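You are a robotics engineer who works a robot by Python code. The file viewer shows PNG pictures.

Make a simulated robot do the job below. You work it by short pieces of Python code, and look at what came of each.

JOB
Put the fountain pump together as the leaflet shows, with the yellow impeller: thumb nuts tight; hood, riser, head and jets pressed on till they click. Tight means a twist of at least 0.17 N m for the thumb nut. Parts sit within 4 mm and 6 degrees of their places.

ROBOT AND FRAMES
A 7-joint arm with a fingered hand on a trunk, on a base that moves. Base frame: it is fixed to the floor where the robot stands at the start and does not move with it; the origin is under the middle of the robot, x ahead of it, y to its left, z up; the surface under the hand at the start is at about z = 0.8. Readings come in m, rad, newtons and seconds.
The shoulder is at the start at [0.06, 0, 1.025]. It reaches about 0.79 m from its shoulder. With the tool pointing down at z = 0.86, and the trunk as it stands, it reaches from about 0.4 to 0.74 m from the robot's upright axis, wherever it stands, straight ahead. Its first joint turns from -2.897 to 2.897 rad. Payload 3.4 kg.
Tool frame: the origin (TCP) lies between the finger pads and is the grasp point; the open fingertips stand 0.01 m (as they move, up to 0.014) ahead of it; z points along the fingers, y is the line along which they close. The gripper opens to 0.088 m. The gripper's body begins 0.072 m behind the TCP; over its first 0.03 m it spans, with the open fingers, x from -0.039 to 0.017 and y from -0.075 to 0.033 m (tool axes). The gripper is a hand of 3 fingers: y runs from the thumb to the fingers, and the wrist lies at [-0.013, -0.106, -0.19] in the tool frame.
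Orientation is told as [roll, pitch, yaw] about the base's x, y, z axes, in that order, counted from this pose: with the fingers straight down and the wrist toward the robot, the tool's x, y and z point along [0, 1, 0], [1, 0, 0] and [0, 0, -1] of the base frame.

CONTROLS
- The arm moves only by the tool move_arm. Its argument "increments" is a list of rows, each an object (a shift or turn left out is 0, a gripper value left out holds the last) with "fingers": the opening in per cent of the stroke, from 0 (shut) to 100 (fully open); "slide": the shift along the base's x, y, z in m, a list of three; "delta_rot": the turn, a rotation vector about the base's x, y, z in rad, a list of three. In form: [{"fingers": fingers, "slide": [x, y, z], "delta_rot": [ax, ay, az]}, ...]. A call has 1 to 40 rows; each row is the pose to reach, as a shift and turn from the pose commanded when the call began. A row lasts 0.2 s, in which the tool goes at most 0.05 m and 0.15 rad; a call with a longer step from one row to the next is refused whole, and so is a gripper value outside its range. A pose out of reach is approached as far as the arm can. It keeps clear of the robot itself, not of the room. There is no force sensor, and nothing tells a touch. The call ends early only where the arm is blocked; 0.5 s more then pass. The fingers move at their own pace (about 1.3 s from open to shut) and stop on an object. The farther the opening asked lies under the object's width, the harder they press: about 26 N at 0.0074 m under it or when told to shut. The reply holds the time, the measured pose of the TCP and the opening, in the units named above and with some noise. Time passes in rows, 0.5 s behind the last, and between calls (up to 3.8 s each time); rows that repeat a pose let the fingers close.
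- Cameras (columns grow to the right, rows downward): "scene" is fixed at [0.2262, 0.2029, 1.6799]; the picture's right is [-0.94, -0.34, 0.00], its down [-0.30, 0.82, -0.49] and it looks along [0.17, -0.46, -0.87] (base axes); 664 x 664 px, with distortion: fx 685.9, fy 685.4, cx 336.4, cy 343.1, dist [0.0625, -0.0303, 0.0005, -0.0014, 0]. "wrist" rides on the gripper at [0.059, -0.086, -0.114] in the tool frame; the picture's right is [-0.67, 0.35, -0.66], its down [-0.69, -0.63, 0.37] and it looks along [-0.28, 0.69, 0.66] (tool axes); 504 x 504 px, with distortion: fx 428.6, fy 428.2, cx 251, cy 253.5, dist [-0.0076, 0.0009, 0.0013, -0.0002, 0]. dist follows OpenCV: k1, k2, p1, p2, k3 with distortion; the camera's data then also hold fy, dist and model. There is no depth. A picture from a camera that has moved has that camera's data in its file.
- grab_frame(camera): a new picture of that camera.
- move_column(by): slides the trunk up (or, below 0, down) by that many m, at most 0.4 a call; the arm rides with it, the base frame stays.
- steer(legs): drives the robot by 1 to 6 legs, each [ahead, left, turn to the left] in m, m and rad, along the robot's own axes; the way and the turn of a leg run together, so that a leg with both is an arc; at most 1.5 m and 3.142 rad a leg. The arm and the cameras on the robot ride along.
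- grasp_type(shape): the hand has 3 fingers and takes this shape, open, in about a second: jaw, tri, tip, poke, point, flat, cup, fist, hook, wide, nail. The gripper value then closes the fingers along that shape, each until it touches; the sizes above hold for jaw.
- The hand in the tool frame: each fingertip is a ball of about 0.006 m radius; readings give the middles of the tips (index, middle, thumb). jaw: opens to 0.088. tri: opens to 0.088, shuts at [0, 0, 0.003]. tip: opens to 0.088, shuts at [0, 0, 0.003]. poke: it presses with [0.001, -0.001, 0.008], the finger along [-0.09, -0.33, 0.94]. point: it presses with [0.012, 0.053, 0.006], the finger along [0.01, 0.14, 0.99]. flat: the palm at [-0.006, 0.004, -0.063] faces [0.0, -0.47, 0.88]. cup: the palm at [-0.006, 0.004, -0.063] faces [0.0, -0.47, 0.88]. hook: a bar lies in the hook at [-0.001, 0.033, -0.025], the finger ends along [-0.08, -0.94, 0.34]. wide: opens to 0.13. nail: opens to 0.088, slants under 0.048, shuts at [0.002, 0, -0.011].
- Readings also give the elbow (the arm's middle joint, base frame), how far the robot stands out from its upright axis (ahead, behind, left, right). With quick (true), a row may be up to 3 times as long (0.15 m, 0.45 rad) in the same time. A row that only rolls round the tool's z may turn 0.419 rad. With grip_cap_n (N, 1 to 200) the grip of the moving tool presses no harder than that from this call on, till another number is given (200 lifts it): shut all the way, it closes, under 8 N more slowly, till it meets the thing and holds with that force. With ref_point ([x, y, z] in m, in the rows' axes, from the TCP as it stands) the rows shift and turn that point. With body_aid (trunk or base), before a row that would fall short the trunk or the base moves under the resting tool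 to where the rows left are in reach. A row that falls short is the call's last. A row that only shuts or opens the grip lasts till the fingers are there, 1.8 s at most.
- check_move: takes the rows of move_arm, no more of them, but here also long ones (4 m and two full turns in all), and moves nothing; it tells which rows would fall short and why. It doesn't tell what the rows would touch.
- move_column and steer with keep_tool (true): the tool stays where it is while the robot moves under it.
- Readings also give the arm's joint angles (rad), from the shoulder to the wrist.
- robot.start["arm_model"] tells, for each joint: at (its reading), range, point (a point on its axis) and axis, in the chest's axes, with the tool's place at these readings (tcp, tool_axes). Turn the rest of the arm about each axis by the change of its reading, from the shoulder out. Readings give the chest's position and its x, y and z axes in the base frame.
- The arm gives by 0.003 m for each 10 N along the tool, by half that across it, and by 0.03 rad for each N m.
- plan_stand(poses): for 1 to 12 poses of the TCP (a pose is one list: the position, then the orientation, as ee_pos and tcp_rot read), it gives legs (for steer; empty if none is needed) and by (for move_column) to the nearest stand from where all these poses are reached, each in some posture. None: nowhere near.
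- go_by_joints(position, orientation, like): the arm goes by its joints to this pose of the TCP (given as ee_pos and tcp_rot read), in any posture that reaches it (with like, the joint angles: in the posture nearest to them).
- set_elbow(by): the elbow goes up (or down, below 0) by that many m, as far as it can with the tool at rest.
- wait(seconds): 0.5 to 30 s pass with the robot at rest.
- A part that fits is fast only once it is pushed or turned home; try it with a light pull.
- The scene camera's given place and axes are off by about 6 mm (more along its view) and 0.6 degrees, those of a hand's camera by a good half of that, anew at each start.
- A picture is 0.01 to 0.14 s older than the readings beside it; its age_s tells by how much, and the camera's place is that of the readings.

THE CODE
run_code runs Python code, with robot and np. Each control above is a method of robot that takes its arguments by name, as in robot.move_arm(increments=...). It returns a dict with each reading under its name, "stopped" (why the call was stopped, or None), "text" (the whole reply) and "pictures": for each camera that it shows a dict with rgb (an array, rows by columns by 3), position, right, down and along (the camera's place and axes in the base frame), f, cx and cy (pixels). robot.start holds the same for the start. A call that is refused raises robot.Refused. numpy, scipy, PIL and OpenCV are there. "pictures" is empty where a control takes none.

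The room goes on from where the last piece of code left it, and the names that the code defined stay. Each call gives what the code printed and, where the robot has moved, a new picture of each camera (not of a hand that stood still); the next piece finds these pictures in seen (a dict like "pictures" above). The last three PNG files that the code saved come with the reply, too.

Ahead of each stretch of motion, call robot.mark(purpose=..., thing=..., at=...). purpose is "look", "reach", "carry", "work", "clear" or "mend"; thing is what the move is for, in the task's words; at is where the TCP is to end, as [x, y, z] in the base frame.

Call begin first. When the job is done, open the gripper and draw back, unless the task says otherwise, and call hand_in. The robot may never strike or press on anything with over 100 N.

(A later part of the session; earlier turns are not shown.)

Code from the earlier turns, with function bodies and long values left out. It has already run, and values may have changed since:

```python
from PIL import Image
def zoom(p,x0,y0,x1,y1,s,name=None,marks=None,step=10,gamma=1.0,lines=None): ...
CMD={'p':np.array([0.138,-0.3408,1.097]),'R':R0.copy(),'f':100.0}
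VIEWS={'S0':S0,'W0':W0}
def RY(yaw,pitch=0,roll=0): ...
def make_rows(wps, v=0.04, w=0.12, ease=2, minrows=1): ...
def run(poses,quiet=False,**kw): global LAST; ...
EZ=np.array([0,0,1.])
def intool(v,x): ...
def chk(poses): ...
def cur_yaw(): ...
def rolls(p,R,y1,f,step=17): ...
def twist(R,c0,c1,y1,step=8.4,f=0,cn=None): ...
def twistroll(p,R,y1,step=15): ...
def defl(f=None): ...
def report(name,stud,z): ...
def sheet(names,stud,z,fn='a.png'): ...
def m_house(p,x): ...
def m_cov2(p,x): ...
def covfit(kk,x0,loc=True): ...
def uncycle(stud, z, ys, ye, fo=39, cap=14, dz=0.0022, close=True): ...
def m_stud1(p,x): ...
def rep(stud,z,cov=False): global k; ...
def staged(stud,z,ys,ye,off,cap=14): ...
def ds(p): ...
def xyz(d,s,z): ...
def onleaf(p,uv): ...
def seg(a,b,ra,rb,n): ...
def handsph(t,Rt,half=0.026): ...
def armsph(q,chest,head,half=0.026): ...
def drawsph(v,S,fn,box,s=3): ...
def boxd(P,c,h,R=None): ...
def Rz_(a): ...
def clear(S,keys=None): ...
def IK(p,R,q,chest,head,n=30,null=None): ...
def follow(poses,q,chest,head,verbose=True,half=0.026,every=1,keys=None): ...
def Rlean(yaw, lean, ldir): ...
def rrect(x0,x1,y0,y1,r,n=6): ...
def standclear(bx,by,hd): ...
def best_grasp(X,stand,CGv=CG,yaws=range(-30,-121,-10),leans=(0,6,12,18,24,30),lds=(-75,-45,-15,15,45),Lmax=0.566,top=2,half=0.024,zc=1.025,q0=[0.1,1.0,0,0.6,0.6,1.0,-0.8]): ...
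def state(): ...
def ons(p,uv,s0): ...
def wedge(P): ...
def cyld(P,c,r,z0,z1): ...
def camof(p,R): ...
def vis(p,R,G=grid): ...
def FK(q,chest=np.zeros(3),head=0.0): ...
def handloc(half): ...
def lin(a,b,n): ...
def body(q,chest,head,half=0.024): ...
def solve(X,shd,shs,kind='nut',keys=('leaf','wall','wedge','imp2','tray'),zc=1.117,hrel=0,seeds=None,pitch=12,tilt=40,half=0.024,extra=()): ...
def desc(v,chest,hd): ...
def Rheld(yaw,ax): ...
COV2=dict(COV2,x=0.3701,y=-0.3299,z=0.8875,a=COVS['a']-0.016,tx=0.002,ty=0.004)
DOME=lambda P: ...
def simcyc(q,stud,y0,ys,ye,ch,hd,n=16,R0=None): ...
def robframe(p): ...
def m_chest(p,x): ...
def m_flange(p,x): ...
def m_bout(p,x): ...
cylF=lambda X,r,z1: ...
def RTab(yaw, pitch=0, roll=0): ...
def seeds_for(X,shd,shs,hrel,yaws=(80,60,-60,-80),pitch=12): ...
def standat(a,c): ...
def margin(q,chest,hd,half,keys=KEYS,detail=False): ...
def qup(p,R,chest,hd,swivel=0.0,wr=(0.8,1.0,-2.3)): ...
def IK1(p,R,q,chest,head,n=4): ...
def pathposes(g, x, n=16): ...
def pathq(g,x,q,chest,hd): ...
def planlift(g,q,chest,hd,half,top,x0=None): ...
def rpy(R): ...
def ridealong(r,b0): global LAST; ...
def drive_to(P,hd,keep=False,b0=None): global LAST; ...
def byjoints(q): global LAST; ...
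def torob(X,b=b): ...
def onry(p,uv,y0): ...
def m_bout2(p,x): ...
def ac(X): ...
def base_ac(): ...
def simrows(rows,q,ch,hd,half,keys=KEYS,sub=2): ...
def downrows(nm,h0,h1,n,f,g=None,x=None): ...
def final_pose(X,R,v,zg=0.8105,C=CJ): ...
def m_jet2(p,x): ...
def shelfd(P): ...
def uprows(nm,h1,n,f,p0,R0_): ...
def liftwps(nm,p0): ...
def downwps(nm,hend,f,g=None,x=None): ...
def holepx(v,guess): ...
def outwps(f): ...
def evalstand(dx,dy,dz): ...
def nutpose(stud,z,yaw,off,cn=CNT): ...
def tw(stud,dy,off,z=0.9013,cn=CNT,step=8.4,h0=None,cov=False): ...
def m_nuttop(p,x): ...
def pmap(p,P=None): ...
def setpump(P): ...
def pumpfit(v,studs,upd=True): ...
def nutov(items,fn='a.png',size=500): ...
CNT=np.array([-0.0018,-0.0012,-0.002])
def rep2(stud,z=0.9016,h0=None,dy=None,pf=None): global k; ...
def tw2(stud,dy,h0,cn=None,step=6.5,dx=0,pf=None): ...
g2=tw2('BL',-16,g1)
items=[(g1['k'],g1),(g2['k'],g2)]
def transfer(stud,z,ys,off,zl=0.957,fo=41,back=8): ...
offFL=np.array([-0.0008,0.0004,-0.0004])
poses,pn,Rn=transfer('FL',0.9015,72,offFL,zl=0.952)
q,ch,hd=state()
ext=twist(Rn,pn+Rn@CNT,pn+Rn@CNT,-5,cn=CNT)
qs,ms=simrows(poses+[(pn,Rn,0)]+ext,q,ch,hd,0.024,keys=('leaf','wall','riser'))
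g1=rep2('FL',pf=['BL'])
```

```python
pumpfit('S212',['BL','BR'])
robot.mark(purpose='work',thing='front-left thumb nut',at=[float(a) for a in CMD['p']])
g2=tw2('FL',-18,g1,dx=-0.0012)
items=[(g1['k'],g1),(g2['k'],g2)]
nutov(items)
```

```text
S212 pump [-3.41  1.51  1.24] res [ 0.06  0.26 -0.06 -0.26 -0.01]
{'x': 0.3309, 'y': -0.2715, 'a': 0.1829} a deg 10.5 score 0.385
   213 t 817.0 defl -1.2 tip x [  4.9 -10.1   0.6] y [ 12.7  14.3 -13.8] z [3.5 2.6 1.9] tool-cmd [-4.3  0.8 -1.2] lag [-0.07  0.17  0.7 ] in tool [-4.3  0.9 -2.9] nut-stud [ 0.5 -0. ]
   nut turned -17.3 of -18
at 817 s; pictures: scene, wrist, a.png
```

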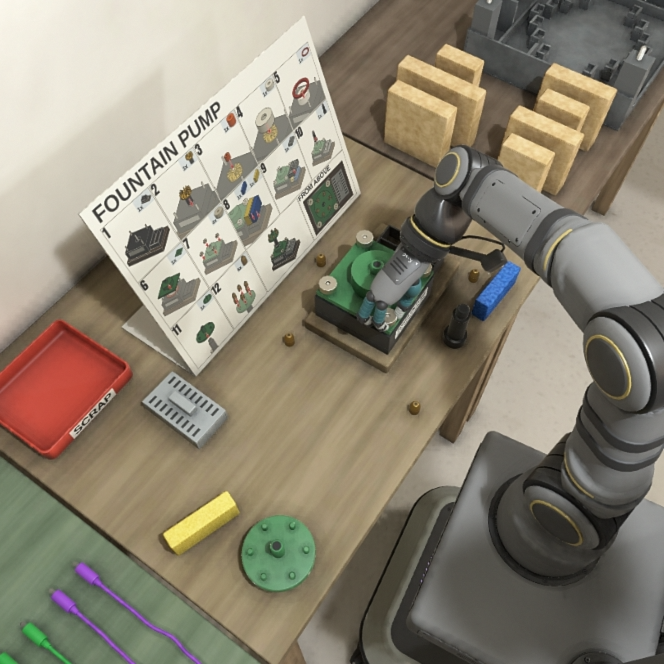

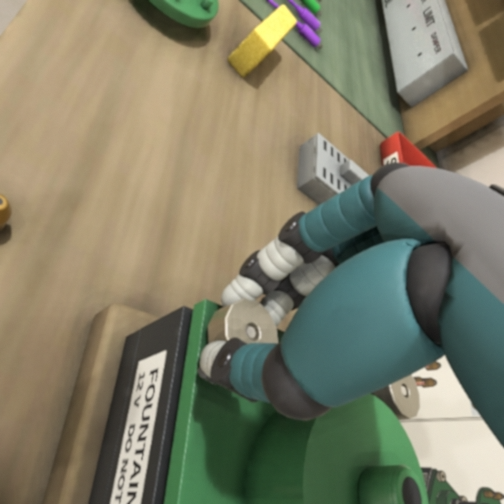

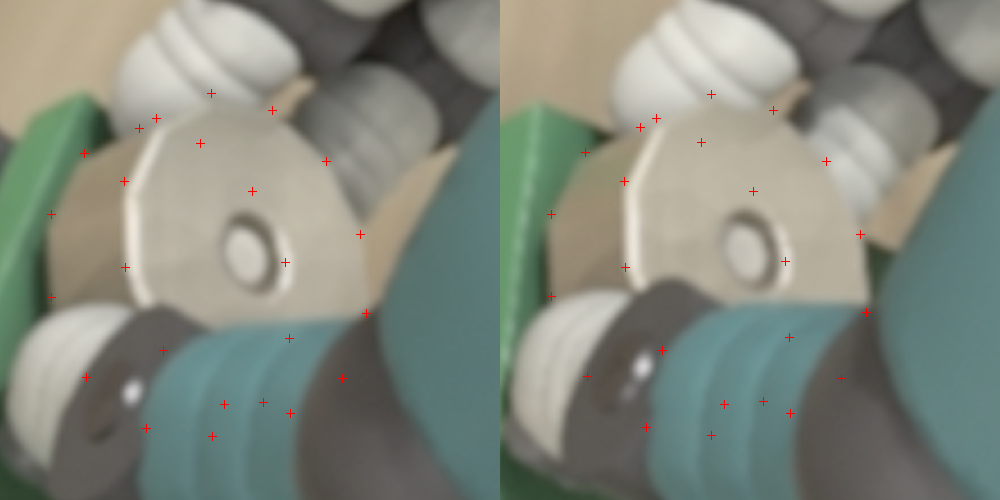

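```python
def tw2(stud,dy,h0,cn=None,step=6.5,dx=0,pf=None,**kw):
    cn=CNT if cn is None else cn
    c=CMD['p']+CMD['R']@cn
    run(twist(CMD['R'],c,c+dx*(RY(cur_yaw()+dy)[:,0]),cur_yaw()+dy,step=step,cn=cn),quiet=True,**kw)
    return rep2(stud,h0=h0,dy=dy,pf=pf)
g3=tw2('FL',-22,g2,dx=-0.0006,step=8,grip_cap_n=14)
items=[(g2['k'],g2),(g3['k'],g3)]
nutov(items)
```

```text
{'x': 0.3309, 'y': -0.2715, 'a': 0.0579} a deg 3.3 score 0.413
   214 t 818.3 defl 2.2 tip x [ 5.7 -8.8 -1.7] y [ 11.4  14.8 -14.8] z [2.3 2.5 1.9] tool-cmd [-4.5  2.3 -0.5] lag [0.25 0.12 0.54] in tool [-4.   1.1 -2.2] nut-stud [ 0.5 -0. ]
   nut turned -7.2 of -22
at 818 s; pictures: scene, wrist, a.png
```

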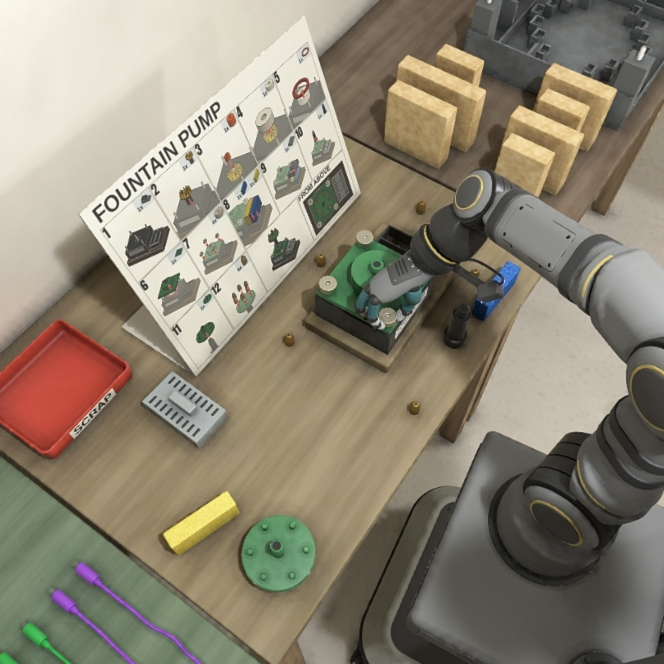

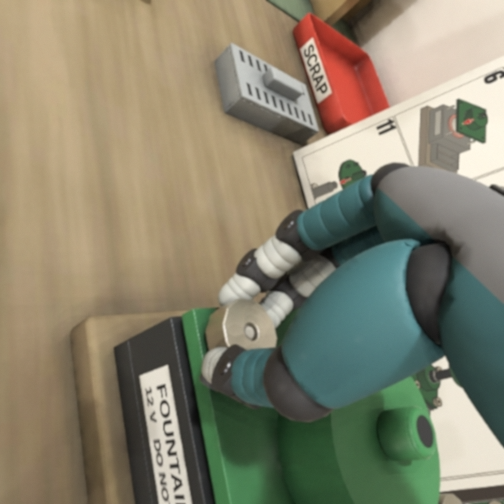

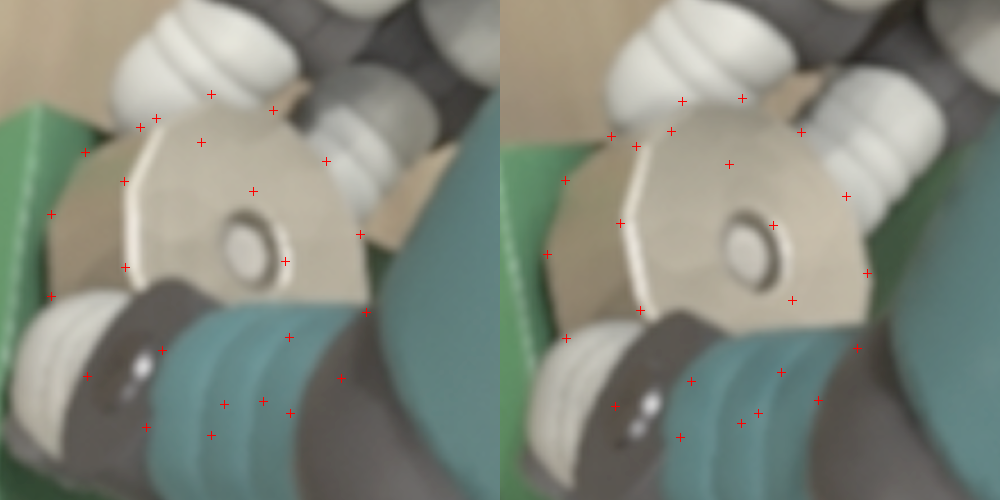

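```python
def regrip(stud,ys,off,cap=24,z=0.9015,fo=40):
    p=CMD['p']; y0=cur_yaw(); pn,Rn=nutpose(stud,z,ys,off,CNT)
    poses=[(p,CMD['R'],fo),((p+pn)/2,RY(y0+6),fo),(pn,RY(y0+12),fo)]; poses+=rolls(pn,poses[-1][1],ys,fo,step=15)
    poses+=[(pn,Rn,fo),(pn,Rn,0),(pn,Rn,0)]
    return run(poses,grip_cap_n=cap,quiet=True)
offFL=np.array([-0.0030,-0.0005,-0.0010])
r=regrip('FL',62,offFL)
g1=rep2('FL',h0=g3,dy=0)
nutov([(g1['k'],g1)])
```

```text
{'x': 0.331, 'y': -0.2717, 'a': 0.4994} a deg 28.6 score 0.364
   215 t 822.4 defl 0.7 tip x [ 3.7 -9.5 -1.6] y [ 10.    9.9 -19.5] z [2.9 2.8 2. ] tool-cmd [-0.5  0.7 -1.3] lag [ 0.02 -0.18  0.06] in tool [-0.7 -3.4 -2.4] nut-stud [ 0.5 -0.2]
   nut turned -4.7 of 0
at 822 s; pictures: scene, wrist, a.png
```

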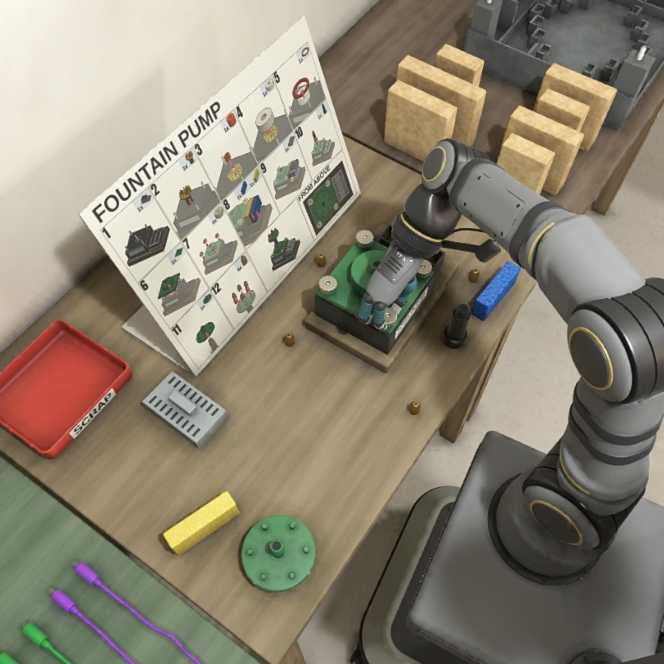

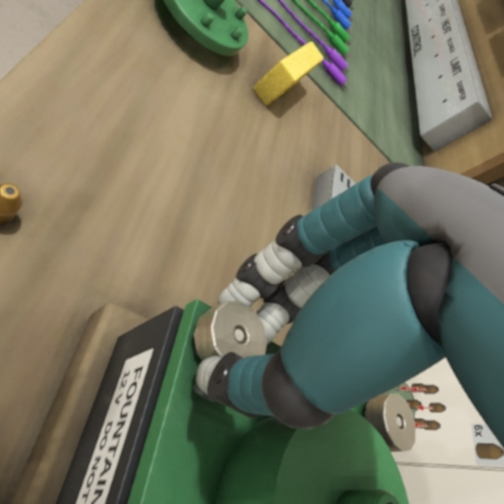

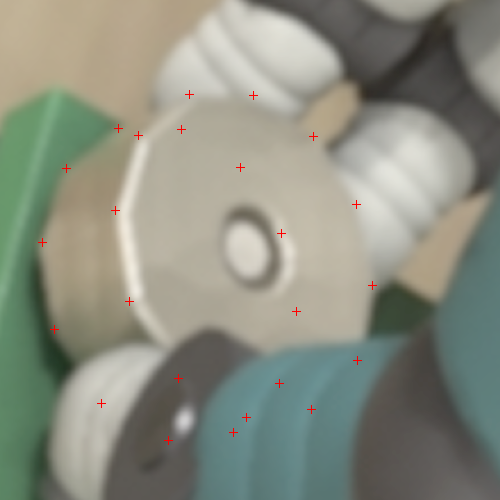

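```python
g2=tw2('FL',-17,g1); items=[(g1['k'],g1),(g2['k'],g2)]
if -1<defl()<4.8:
    g3=tw2('FL',-13,g2); items.append((g3['k'],g3))
nutov(items)
```

```text
{'x': 0.3308, 'y': -0.272, 'a': 0.3578} a deg 20.5 score 0.367
   216 t 823.8 defl 3.9 tip x [ 4.2 -7.8 -3.7] y [  9.8   9.8 -18.8] z [4.6 4.4 1.4] tool-cmd [-1.3  0.6 -0.7] lag [ 0.13 -0.24  0.1 ] in tool [-2.  -3.4 -1.9] nut-stud [ 0.3 -0.5]
   nut turned -8.1 of -17
{'x': 0.3308, 'y': -0.2715, 'a': 0.2242} a deg 12.8 score 0.397
   217 t 824.9 defl -0.9 tip x [ 4.3 -7.8  1.2] y [  8.9   9.8 -17.7] z [3.8 4.4 1.6] tool-cmd [-2.1  2.1  0.1] lag [ 0.16 -0.08  0.29] in tool [-3.7 -3.1 -1.1] nut-stud [ 0.4 -0. ]
   nut turned -7.7 of -13
at 825 s; pictures: scene, wrist, a.png
```

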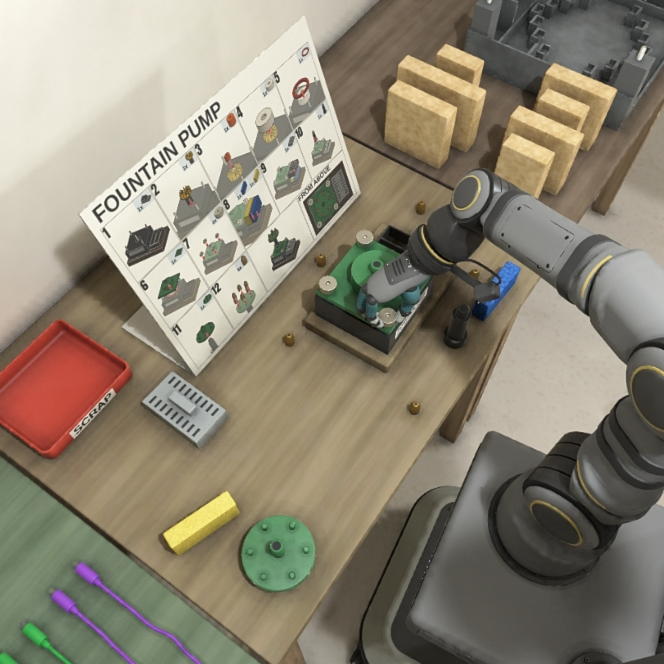

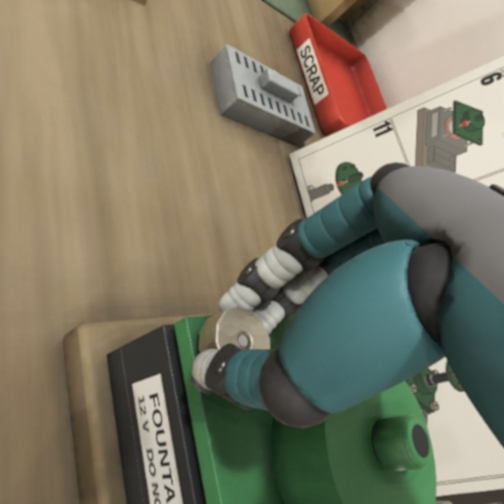

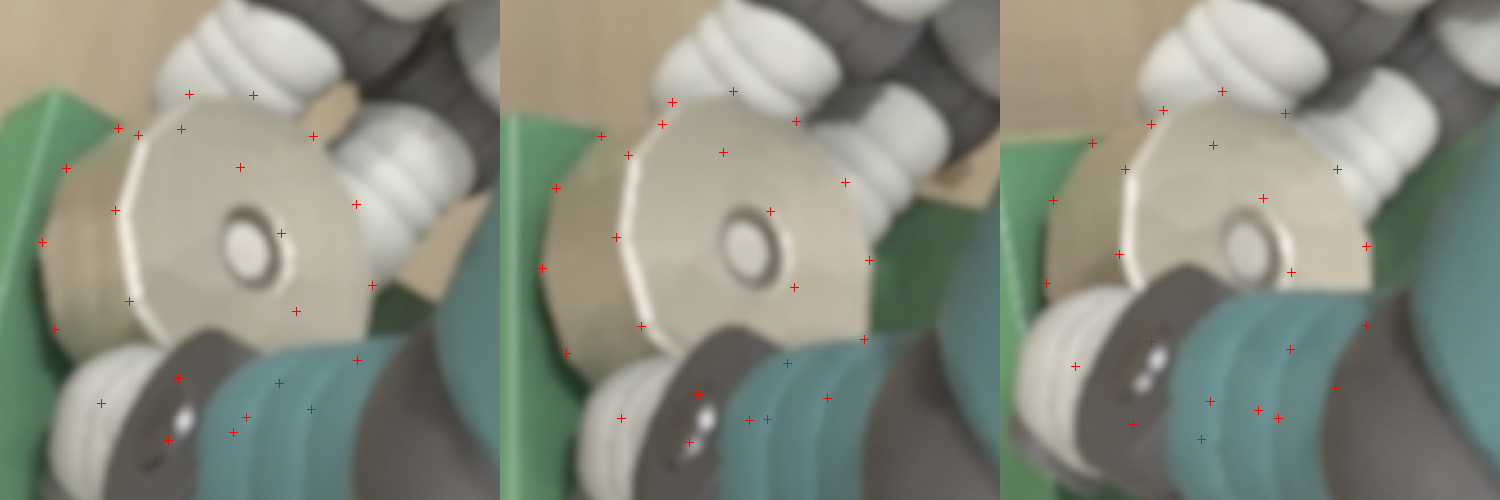

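```python
offFL=np.array([-0.0016,0.0007,-0.0008])
r=regrip('FL',60,offFL)
g4=rep2('FL',h0=g3,dy=0); items=[(g4['k'],g4)]
if -3<1000*intool('W'+g4['k'],g4)[0][0]<1.5:
    g5=tw2('FL',-24,g4,dx=-0.002); items.append((g5['k'],g5))
nutov(items)
```

```text
{'x': 0.3308, 'y': -0.2718, 'a': 0.2599} a deg 14.9 score 0.338
   218 t 829.0 defl 0.8 tip x [  5.4 -10.1  -1.1] y [ 14.4  11.6 -15.8] z [3.  2.9 2.4] tool-cmd [-0.7 -0.9 -0.4] lag [-0.03 -0.16 -0.07] in tool [-0.7 -0.3 -1.7] nut-stud [ 0.4 -0.3]
   nut turned 2.0 of 0
{'x': 0.3306, 'y': -0.2715, 'a': 0.1521} a deg 8.7 score 0.419
   219 t 830.5 defl 4.3 tip x [ 2.7 -9.7 -5.8] y [ 13.   11.8 -14.6] z [3.  3.  2.1] tool-cmd [-3.5  2.2  0.4] lag [0.38 0.19 0.46] in tool [-2.3 -0.4 -0.9] nut-stud [ 0.2 -0. ]
   nut turned -6.2 of -24
at 830 s; pictures: scene, wrist, a.png
```

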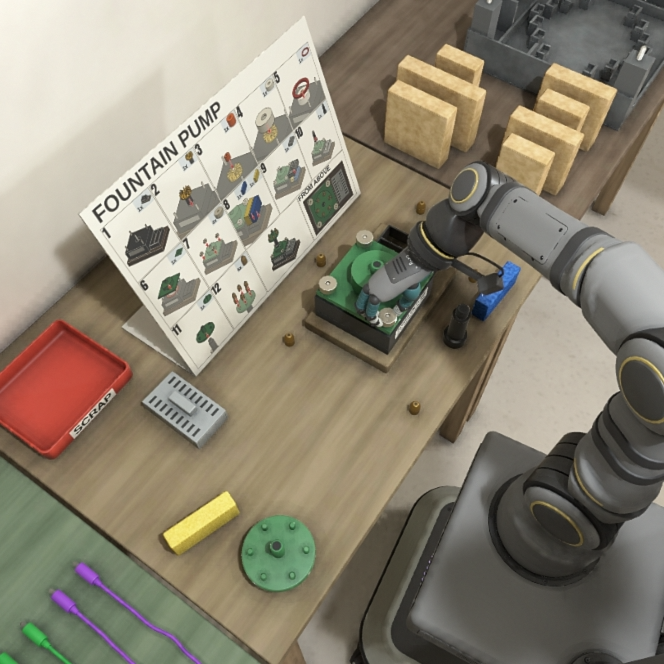

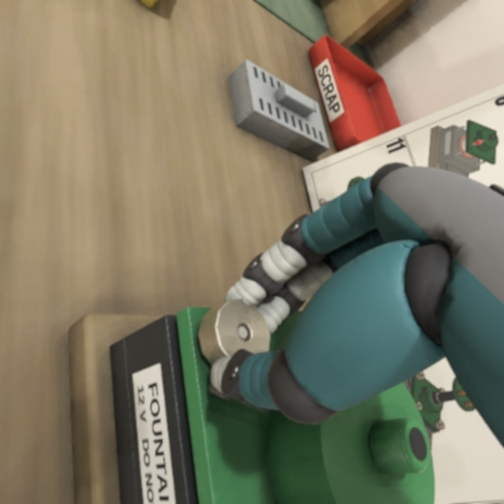

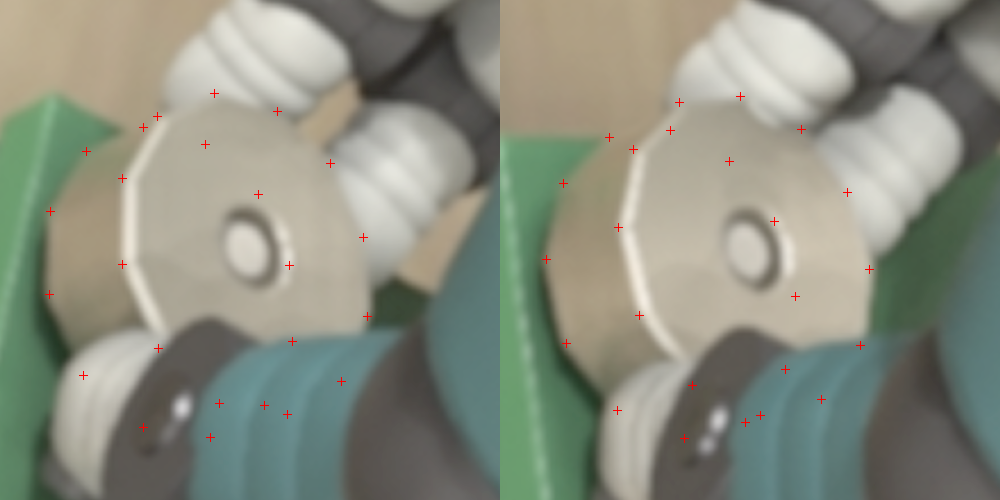

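```python
offBR=np.array([-0.001,0.0,-0.0005])
poses,pn,Rn=transfer('BR',0.9015,34,offBR,zl=0.957,back=6)
q,ch,hd=state()
ext=twist(Rn,pn+Rn@CNT,pn+Rn@CNT,-20,cn=CNT)
qs,ms=simrows(poses+[(pn,Rn,0)]+ext,q,ch,hd,0.024,keys=('leaf','wall','riser'))
print(len(poses),ms,np.round(np.abs(np.array(qs)[:,5]).min(),2))
if min(ms)>30:
    robot.mark(purpose='reach',thing='back-right thumb nut',at=[float(a) for a in pn])
    r=run(poses+[(pn+EZ*0.002,Rn,41)])
    g0=rep2('BR',pf=['FL','BL']); nutov([(g0['k'],g0)])
```

```text
10 [62, 62, 67, 83, 97, 110, 124, 117, 99, 94, 90, 89, 86, 84, 83, 83, 83, 84, 83] 0.63
t 833.1 ee [0.4012, -0.3826, 0.9023] rot [ 0.2 -0.2 34.1] w 0.0358 cmd [ 0.4042 -0.3839  0.902 ] stopped None q [0.424, 0.414, -0.463, 1.501, 0.853, 1.365, -1.792]
S220 pump [-3.64  1.32  1.13] res [ 0.15 -0.03 -0.15  0.03 -0.01]
{'x': 0.4036, 'y': -0.3865, 'a': 0.3667} a deg 21.0 score 0.244
   220 t 833.1 defl -0.0 tip x [ 4.8 -8.7  0.1] y [ 23.8  24.5 -25.3] z [4.  3.5 3. ] tool-cmd [-1.4  0.   0.1] lag [ 0.17 -0.01  0.3 ] in tool [-2.6 -0.9  0.5] nut-stud [ 0.7 -0.2]
at 833 s; pictures: scene, wrist, a.png
```

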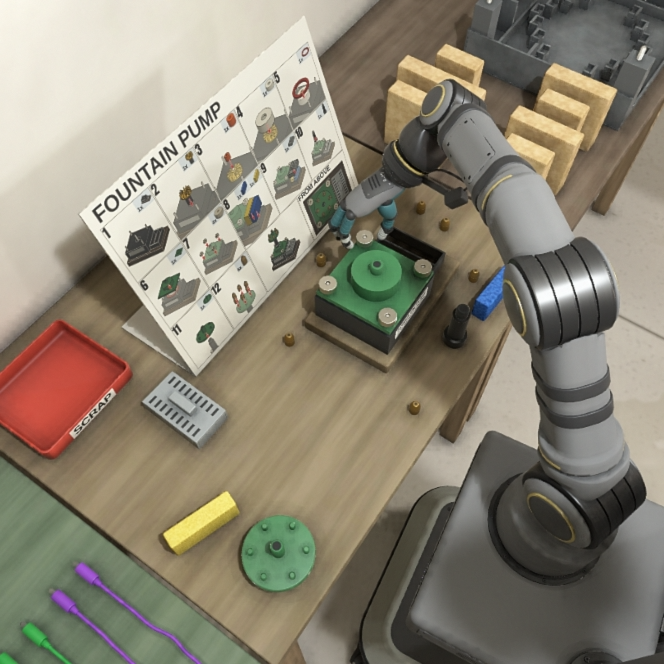

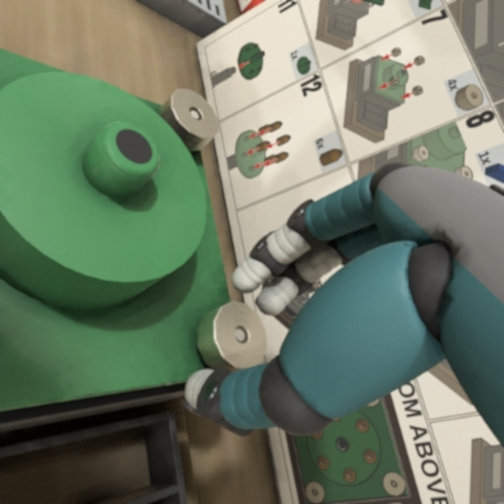

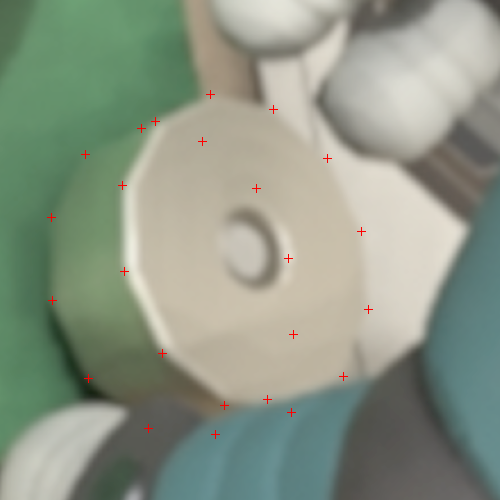

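```python
R=CMD['R']; pg=CMD['p']+R@np.array([-0.0016,0.0002,0.0026])
r=run([(pg,R,41),(pg,R,0),(pg,R,0)],grip_cap_n=24,quiet=True)
g1=rep2('BR',h0=g0,dy=0); items=[(g1['k'],g1)]
robot.mark(purpose='work',thing='back-right thumb nut',at=[float(a) for a in pg])
if -3<1000*intool('W'+g1['k'],g1)[0][0]<1.5:
    g2=tw2('BR',-22,g1,dx=-0.001); items.append((g2['k'],g2))
nutov(items)
```

```text
{'x': 0.4034, 'y': -0.3866, 'a': 0.3472} a deg 19.9 score 0.229
   221 t 834.8 defl -0.1 tip x [ 5.3 -9.   0.3] y [ 12.2  12.6 -17.3] z [3.4 2.8 2.3] tool-cmd [-1.   0.3  0.9] lag [0.13 0.   0.3 ] in tool [-1.  -1.6 -1.3] nut-stud [ 0.6 -0.2]
   nut turned -1.1 of 0
{'x': 0.4035, 'y': -0.3867, 'a': 0.3443} a deg 19.7 score 0.239
   222 t 836.2 defl 3.7 tip x [  5.6 -10.4  -4.1] y [  8.9  11.6 -16. ] z [2.1 3.  1.5] tool-cmd [-1.7  2.8  0.7] lag [ 0.33 -0.09  0.68] in tool [-2.9 -1.8 -1.5] nut-stud [ 0.6 -0.4]
   nut turned -0.2 of -22
at 836 s; pictures: scene, wrist, a.png
```

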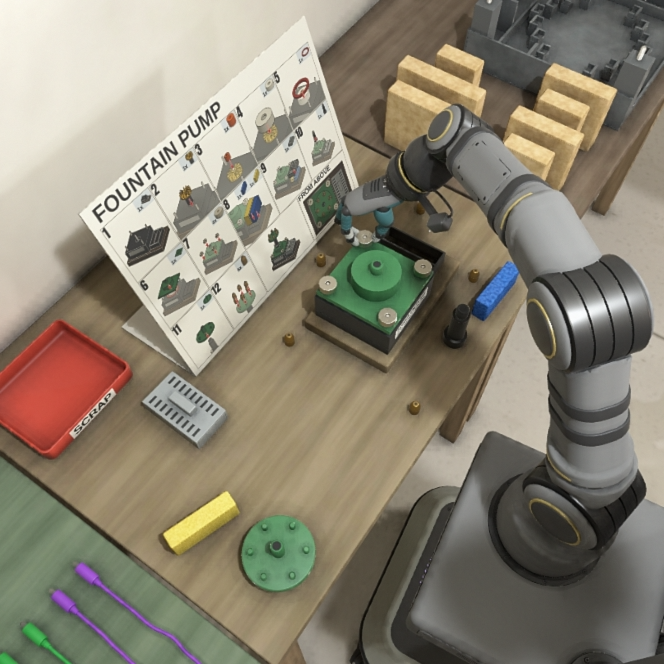

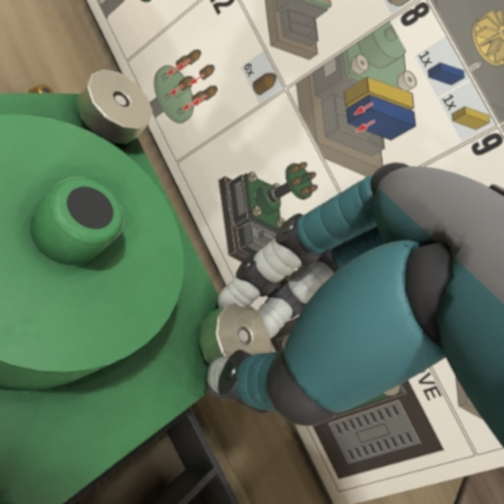

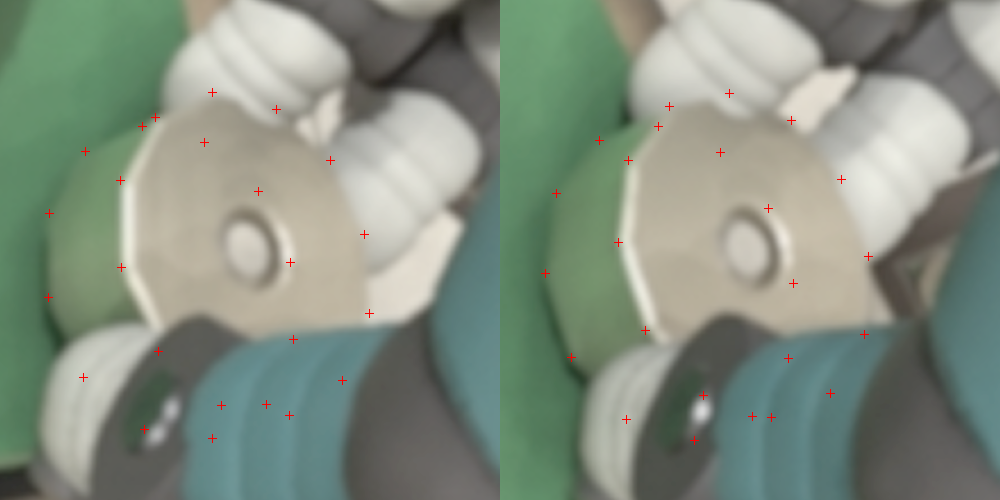

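```python
g3=tw2('BR',-7,g2,dx=-0.0015)
nutov([(g2['k'],g2),(g3['k'],g3)])
```

```text
{'x': 0.4034, 'y': -0.3867, 'a': 0.3429} a deg 19.6 score 0.26
   223 t 837.2 defl 4.0 tip x [ 5.6 -9.9 -4.1] y [  8.9  12.3 -16. ] z [2.1 1.7 1.5] tool-cmd [-1.6  4.2  0.3] lag [0.25 0.05 1.04] in tool [-2.8 -2.  -1.9] nut-stud [ 0.5 -0.4]
   nut turned -0.1 of -7
at 837 s; pictures: scene, wrist, a.png
```

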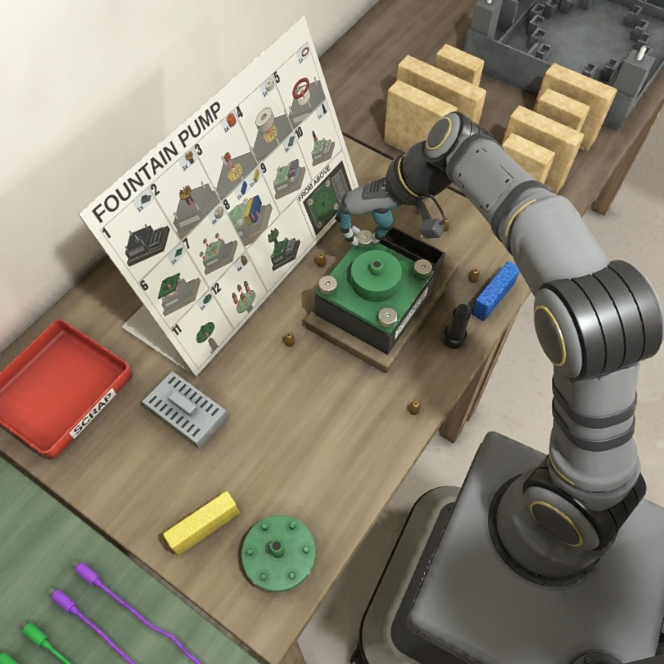

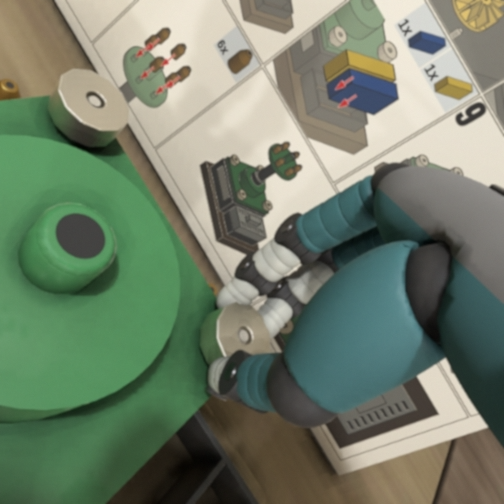

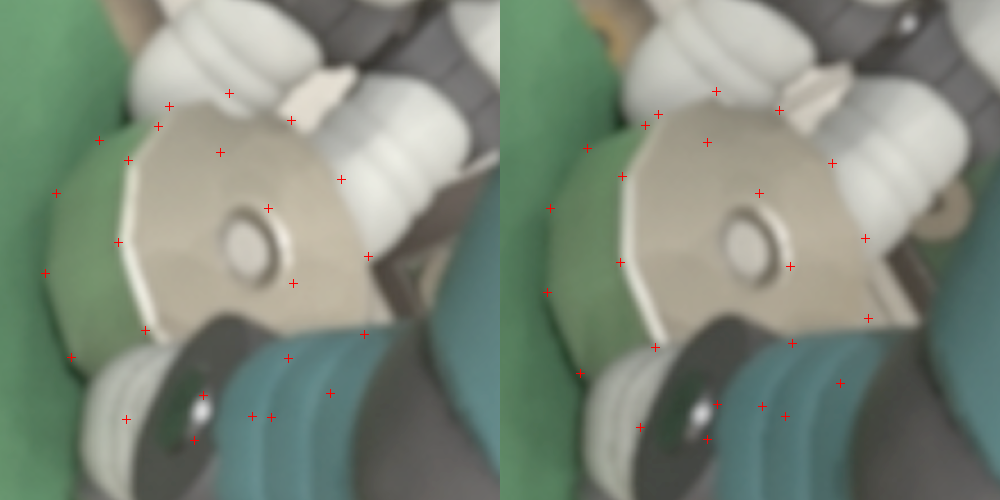

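```python
offFR=np.array([-0.0015,0.0012,-0.0002])
CNT=np.array([-0.0012,-0.0012,-0.002])
poses,pn,Rn=transfer('FR',0.9015,-24,offFR,zl=0.945,back=4)
q,ch,hd=state()
ext=twist(Rn,pn+Rn@CNT,pn+Rn@CNT,-70,cn=CNT)
qs,ms=simrows(poses+[(pn,Rn,0)]+ext,q,ch,hd,0.024,keys=('leaf','wall','riser'))
print(len(poses),ms,np.round(np.array(qs)[:,5],2))
if min(ms)>30:
    robot.mark(purpose='reach',thing='front-right thumb nut',at=[float(a) for a in pn])
    r=run(poses+[(pn+EZ*0.002,Rn,41)])
    g0=rep2('FR',pf=['FL','BL']); nutov([(g0['k'],g0)])
```

```text
8 [81, 81, 87, 109, 101, 77, 50, 39, 34, 34, 35, 37, 39, 41, 44, 45] [0.99 1.02 1.03 0.99 0.89 0.79 0.68 0.62 0.58 0.56 0.52 0.5  0.51 0.54 0.6  0.63]
t 839.5 ee [0.3115, -0.3661, 0.9021] rot [ -0.2  -0.1 -24.4] w 0.0361 cmd [ 0.3123 -0.3658  0.9017] stopped None q [0.307, -0.262, -0.463, 2.218, 0.297, 0.593, -0.681]
S224 pump [-3.57  1.32  1.15] res [ 0.11 -0.02 -0.11  0.02  0.  ]
{'x': 0.3101, 'y': -0.3663, 'a': 0.3534} a deg 20.2 score 0.345
   224 t 839.5 defl 0.8 tip x [ 6.1 -9.1 -0.3] y [ 23.7  23.9 -24.9] z [2.9 3.4 2.6] tool-cmd [-0.  -1.4  1.7] lag [-0.24  0.03 -0.09] in tool [-0.  -2.4  1.8] nut-stud [ 0.8 -1. ]
at 839 s; pictures: scene, wrist, a.png
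```

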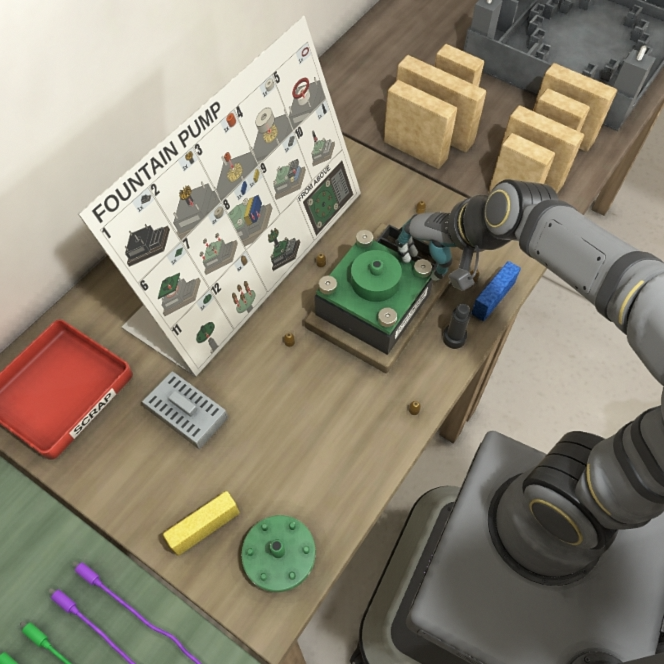

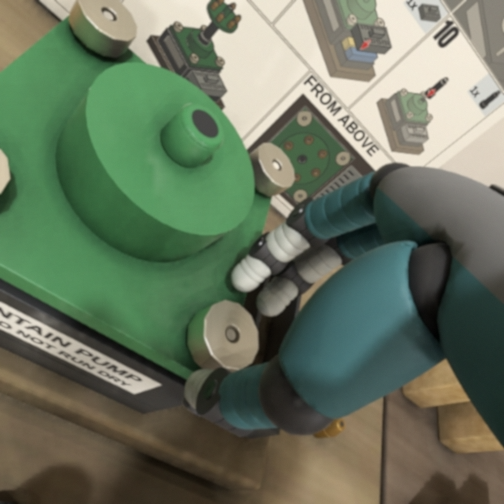

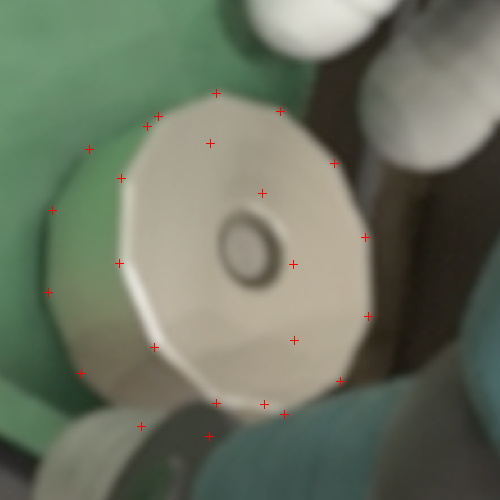

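```python
R=CMD['R']; pg=CMD['p']+R@np.array([0.0008,-0.001,0.0033])
r=run([(pg,R,41),(pg,R,0),(pg,R,0)],grip_cap_n=24,quiet=True)
g1=rep2('FR',h0=g0,dy=0); items=[(g1['k'],g1)]
robot.mark(purpose='work',thing='front-right thumb nut',at=[float(a) for a in pg])
if -3<1000*intool('W'+g1['k'],g1)[0][0]<1.5:
    g2=tw2('FR',-22,g1,dx=-0.0005); items.append((g2['k'],g2))
nutov(items)
```

```text
{'x': 0.3099, 'y': -0.3663, 'a': -0.1485} a deg 21.5 score 0.335
   225 t 841.8 defl 0.4 tip x [ 3.5 -9.6 -1.4] y [ 11.8  11.1 -17.1] z [3.1 2.8 2.3] tool-cmd [ 0.3 -1.1  0.5] lag [-0.26  0.21 -0.2 ] in tool [-1.3 -1.8 -2.7] nut-stud [ 0.6 -1. ]
   nut turned 1.2 of 0
{'x': 0.3099, 'y': -0.3657, 'a': 0.1584} a deg 9.1 score 0.606
   226 t 843.3 defl 5.2 tip x [ 4.3 -9.5 -5.8] y [  6.5   9.5 -13.6] z [3.1 3.6 1.3] tool-cmd [ 2.5  3.  -0.4] lag [-0.24  0.3   0.33] in tool [-5.  -0.7 -3.6] nut-stud [ 0.6 -0.5]
   nut turned -12.4 of -22
at 843 s; pictures: scene, wrist, a.png
```

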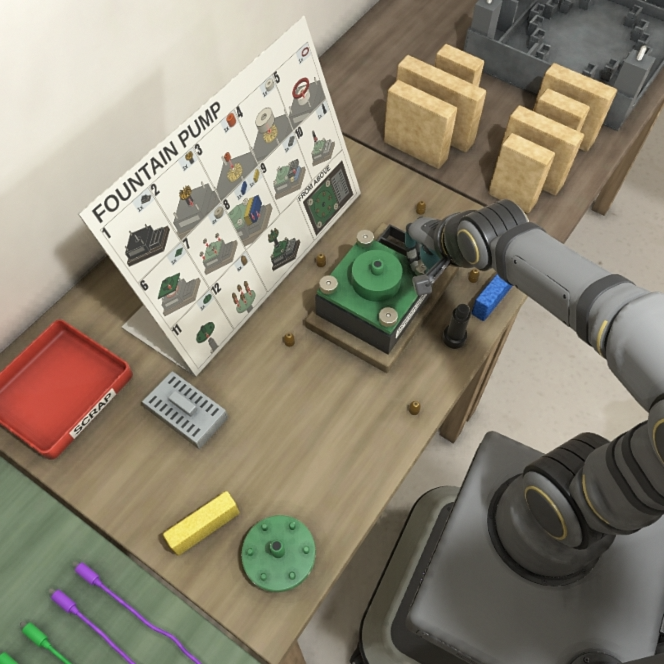

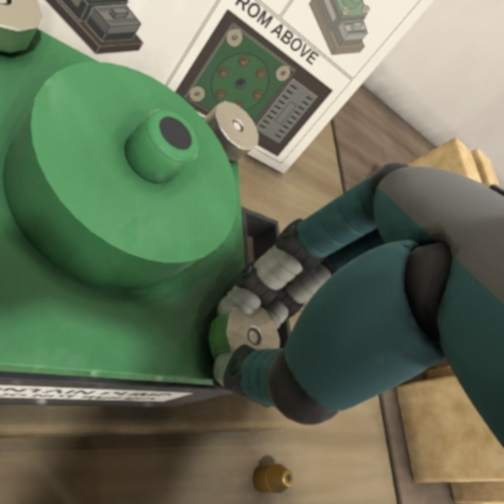

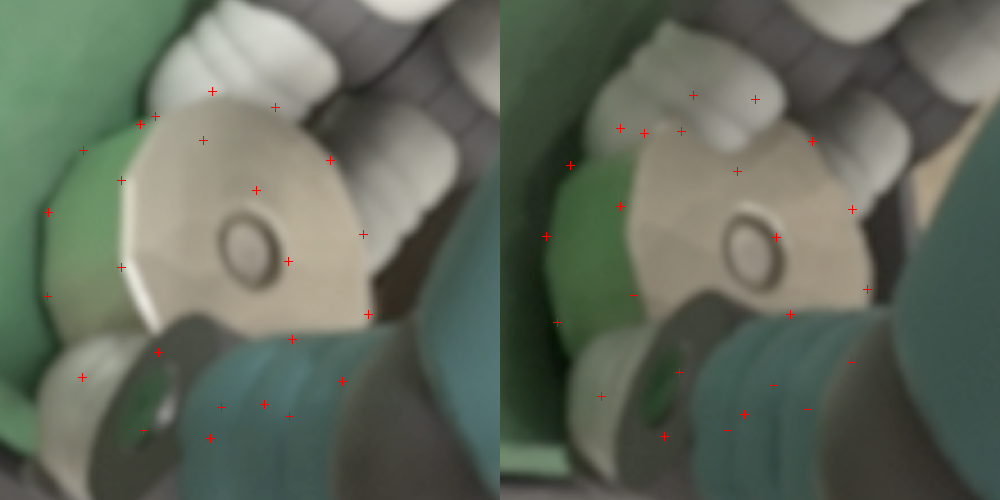

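```python
p=CMD['p']; 
robot.mark(purpose='clear',thing='front-right thumb nut',at=[float(a) for a in p+EZ*0.002])
r=run([(p,CMD['R'],41),(p+EZ*0.002,RY(cur_yaw()+5),41)],quiet=True)
g3=rep2('FR',h0=g1,dy=-10,pf=['FL','BL','BR'])
covfit(g3['k'],COV2,loc=False)
nutov([(g1['k'],g1),(g3['k'],g3)])
```

```text
S227 pump [-4.21  0.55  1.25] res [ 0.04  0.06 -0.08  0.11  0.03 -0.17  0.01]
{'x': 0.3093, 'y': -0.367, 'a': 0.3216} a deg 18.4 score 0.38
   227 t 845.2 defl -0.3 tip x [ 5.2 -9.4  0.2] y [ 24.3  24.5 -23.8] z [2.8 3.3 1.7] tool-cmd [ 0.1 -1.6  0.3] lag [-0.23  0.09 -0.16] in tool [-1.3 -1.9 -0.9] nut-stud [ 0.6 -0.9]
   nut turned -3.1 of -10
227 cover c [-1.   0.9  0.1] yaw -0.43 tilt [ 0.2  -0.12] z FL,FR,BL,BR [0.8881, 0.8879, 0.8877, 0.8876]
at 845 s; pictures: scene, wrist, a.png
```

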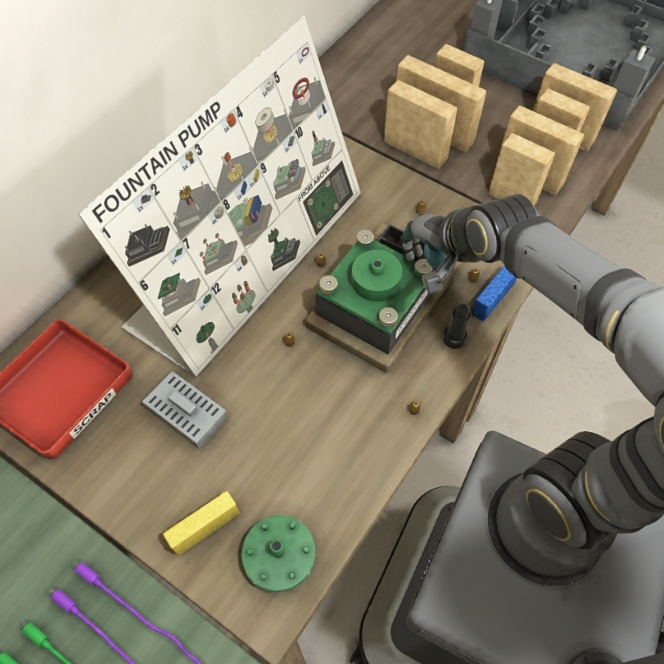

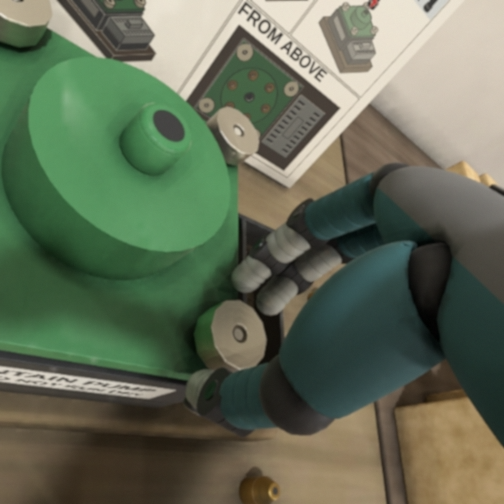

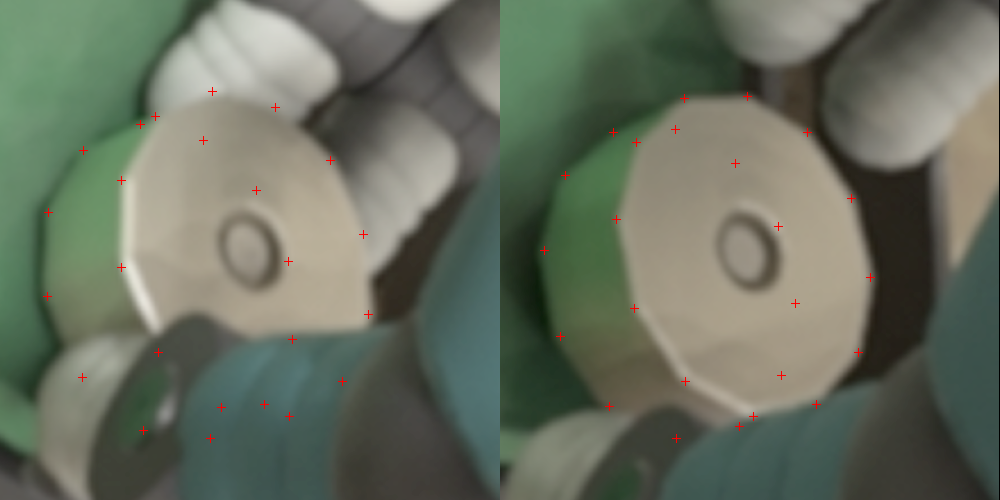

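```python
a=zoom(VIEWS['W205'],250,0,450,170,5,step=0); b=zoom(VIEWS['W223'],290,10,490,180,5,step=0)
o=Image.new('RGB',(a.width*2,a.height)); o.paste(a,(0,0)); o.paste(b,(a.width,0)); o.save('a.png')
a=zoom(VIEWS['W209'],130,0,460,230,3,step=0); b=zoom(VIEWS['W211'],20,20,350,250,3,step=0)
o=Image.new('RGB',(a.width*2,a.height)); o.paste(a,(0,0)); o.paste(b,(a.width,0)); o.save('b.png')
print(sorted([v for v in VIEWS if v.startswith('W')],key=lambda s:(len(s),s)))
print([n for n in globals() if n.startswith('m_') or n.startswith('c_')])
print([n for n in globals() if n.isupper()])
```

```text
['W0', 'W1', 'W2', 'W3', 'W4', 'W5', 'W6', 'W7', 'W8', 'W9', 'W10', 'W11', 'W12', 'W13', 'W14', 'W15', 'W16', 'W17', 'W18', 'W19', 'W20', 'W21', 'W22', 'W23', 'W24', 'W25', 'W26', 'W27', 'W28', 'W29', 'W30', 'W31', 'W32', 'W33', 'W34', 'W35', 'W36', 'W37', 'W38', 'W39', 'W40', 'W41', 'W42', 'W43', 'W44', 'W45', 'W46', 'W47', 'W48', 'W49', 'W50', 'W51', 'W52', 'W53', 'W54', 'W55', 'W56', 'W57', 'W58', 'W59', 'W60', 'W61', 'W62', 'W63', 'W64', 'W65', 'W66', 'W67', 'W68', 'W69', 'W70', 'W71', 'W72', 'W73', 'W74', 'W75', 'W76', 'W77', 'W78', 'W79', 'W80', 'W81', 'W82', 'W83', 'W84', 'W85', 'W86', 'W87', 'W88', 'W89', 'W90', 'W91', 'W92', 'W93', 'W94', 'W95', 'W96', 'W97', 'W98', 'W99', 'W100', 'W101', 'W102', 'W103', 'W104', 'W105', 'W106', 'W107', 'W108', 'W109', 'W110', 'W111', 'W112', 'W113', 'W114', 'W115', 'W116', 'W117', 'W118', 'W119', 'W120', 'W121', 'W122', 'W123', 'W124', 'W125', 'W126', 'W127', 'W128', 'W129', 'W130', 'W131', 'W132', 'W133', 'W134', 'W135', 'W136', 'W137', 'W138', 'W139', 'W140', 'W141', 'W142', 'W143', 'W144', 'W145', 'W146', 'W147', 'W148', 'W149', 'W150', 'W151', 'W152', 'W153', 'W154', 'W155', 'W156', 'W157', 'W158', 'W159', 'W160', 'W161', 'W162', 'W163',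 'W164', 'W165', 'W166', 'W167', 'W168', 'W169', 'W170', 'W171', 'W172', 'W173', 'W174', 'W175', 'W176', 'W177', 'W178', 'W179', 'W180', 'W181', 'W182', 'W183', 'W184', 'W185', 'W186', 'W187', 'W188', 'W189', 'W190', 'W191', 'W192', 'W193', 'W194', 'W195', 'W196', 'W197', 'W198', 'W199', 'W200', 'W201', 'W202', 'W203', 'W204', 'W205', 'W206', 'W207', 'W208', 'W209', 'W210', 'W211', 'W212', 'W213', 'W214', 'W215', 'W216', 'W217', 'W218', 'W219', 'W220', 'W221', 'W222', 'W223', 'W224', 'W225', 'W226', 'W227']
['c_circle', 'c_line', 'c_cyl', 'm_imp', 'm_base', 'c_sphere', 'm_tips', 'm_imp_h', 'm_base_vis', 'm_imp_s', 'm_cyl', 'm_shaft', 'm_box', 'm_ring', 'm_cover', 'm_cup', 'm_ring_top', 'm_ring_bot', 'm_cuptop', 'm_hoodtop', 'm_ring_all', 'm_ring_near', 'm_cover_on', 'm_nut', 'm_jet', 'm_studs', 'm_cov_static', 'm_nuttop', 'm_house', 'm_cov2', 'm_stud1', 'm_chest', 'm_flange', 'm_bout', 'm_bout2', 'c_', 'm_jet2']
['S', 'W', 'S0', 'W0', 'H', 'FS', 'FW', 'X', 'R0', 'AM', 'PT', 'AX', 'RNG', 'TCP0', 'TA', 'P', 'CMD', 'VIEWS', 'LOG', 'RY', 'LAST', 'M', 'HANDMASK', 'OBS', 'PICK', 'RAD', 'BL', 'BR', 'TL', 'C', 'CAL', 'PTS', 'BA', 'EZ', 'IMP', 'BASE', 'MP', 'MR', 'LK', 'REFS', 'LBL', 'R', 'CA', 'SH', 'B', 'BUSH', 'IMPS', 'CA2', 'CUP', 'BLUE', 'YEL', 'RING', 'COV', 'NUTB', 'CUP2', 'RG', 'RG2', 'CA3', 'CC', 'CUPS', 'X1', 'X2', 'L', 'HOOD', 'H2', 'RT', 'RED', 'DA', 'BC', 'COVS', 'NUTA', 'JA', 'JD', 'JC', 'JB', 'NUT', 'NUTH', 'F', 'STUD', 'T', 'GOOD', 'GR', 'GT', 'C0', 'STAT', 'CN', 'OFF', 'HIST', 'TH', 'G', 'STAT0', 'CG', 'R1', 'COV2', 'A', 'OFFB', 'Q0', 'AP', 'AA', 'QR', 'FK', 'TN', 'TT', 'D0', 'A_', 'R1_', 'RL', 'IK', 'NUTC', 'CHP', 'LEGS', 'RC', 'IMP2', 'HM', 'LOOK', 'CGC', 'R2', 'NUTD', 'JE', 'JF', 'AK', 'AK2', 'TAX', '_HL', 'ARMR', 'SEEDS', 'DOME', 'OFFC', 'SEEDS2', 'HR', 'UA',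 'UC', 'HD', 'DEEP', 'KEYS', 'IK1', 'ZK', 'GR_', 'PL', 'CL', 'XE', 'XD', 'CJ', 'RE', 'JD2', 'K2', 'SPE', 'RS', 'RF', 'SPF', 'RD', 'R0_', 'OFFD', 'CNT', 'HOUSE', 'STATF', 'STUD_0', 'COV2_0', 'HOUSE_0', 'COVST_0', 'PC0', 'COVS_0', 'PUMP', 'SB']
at 845 s; pictures: a.png, b.png
```

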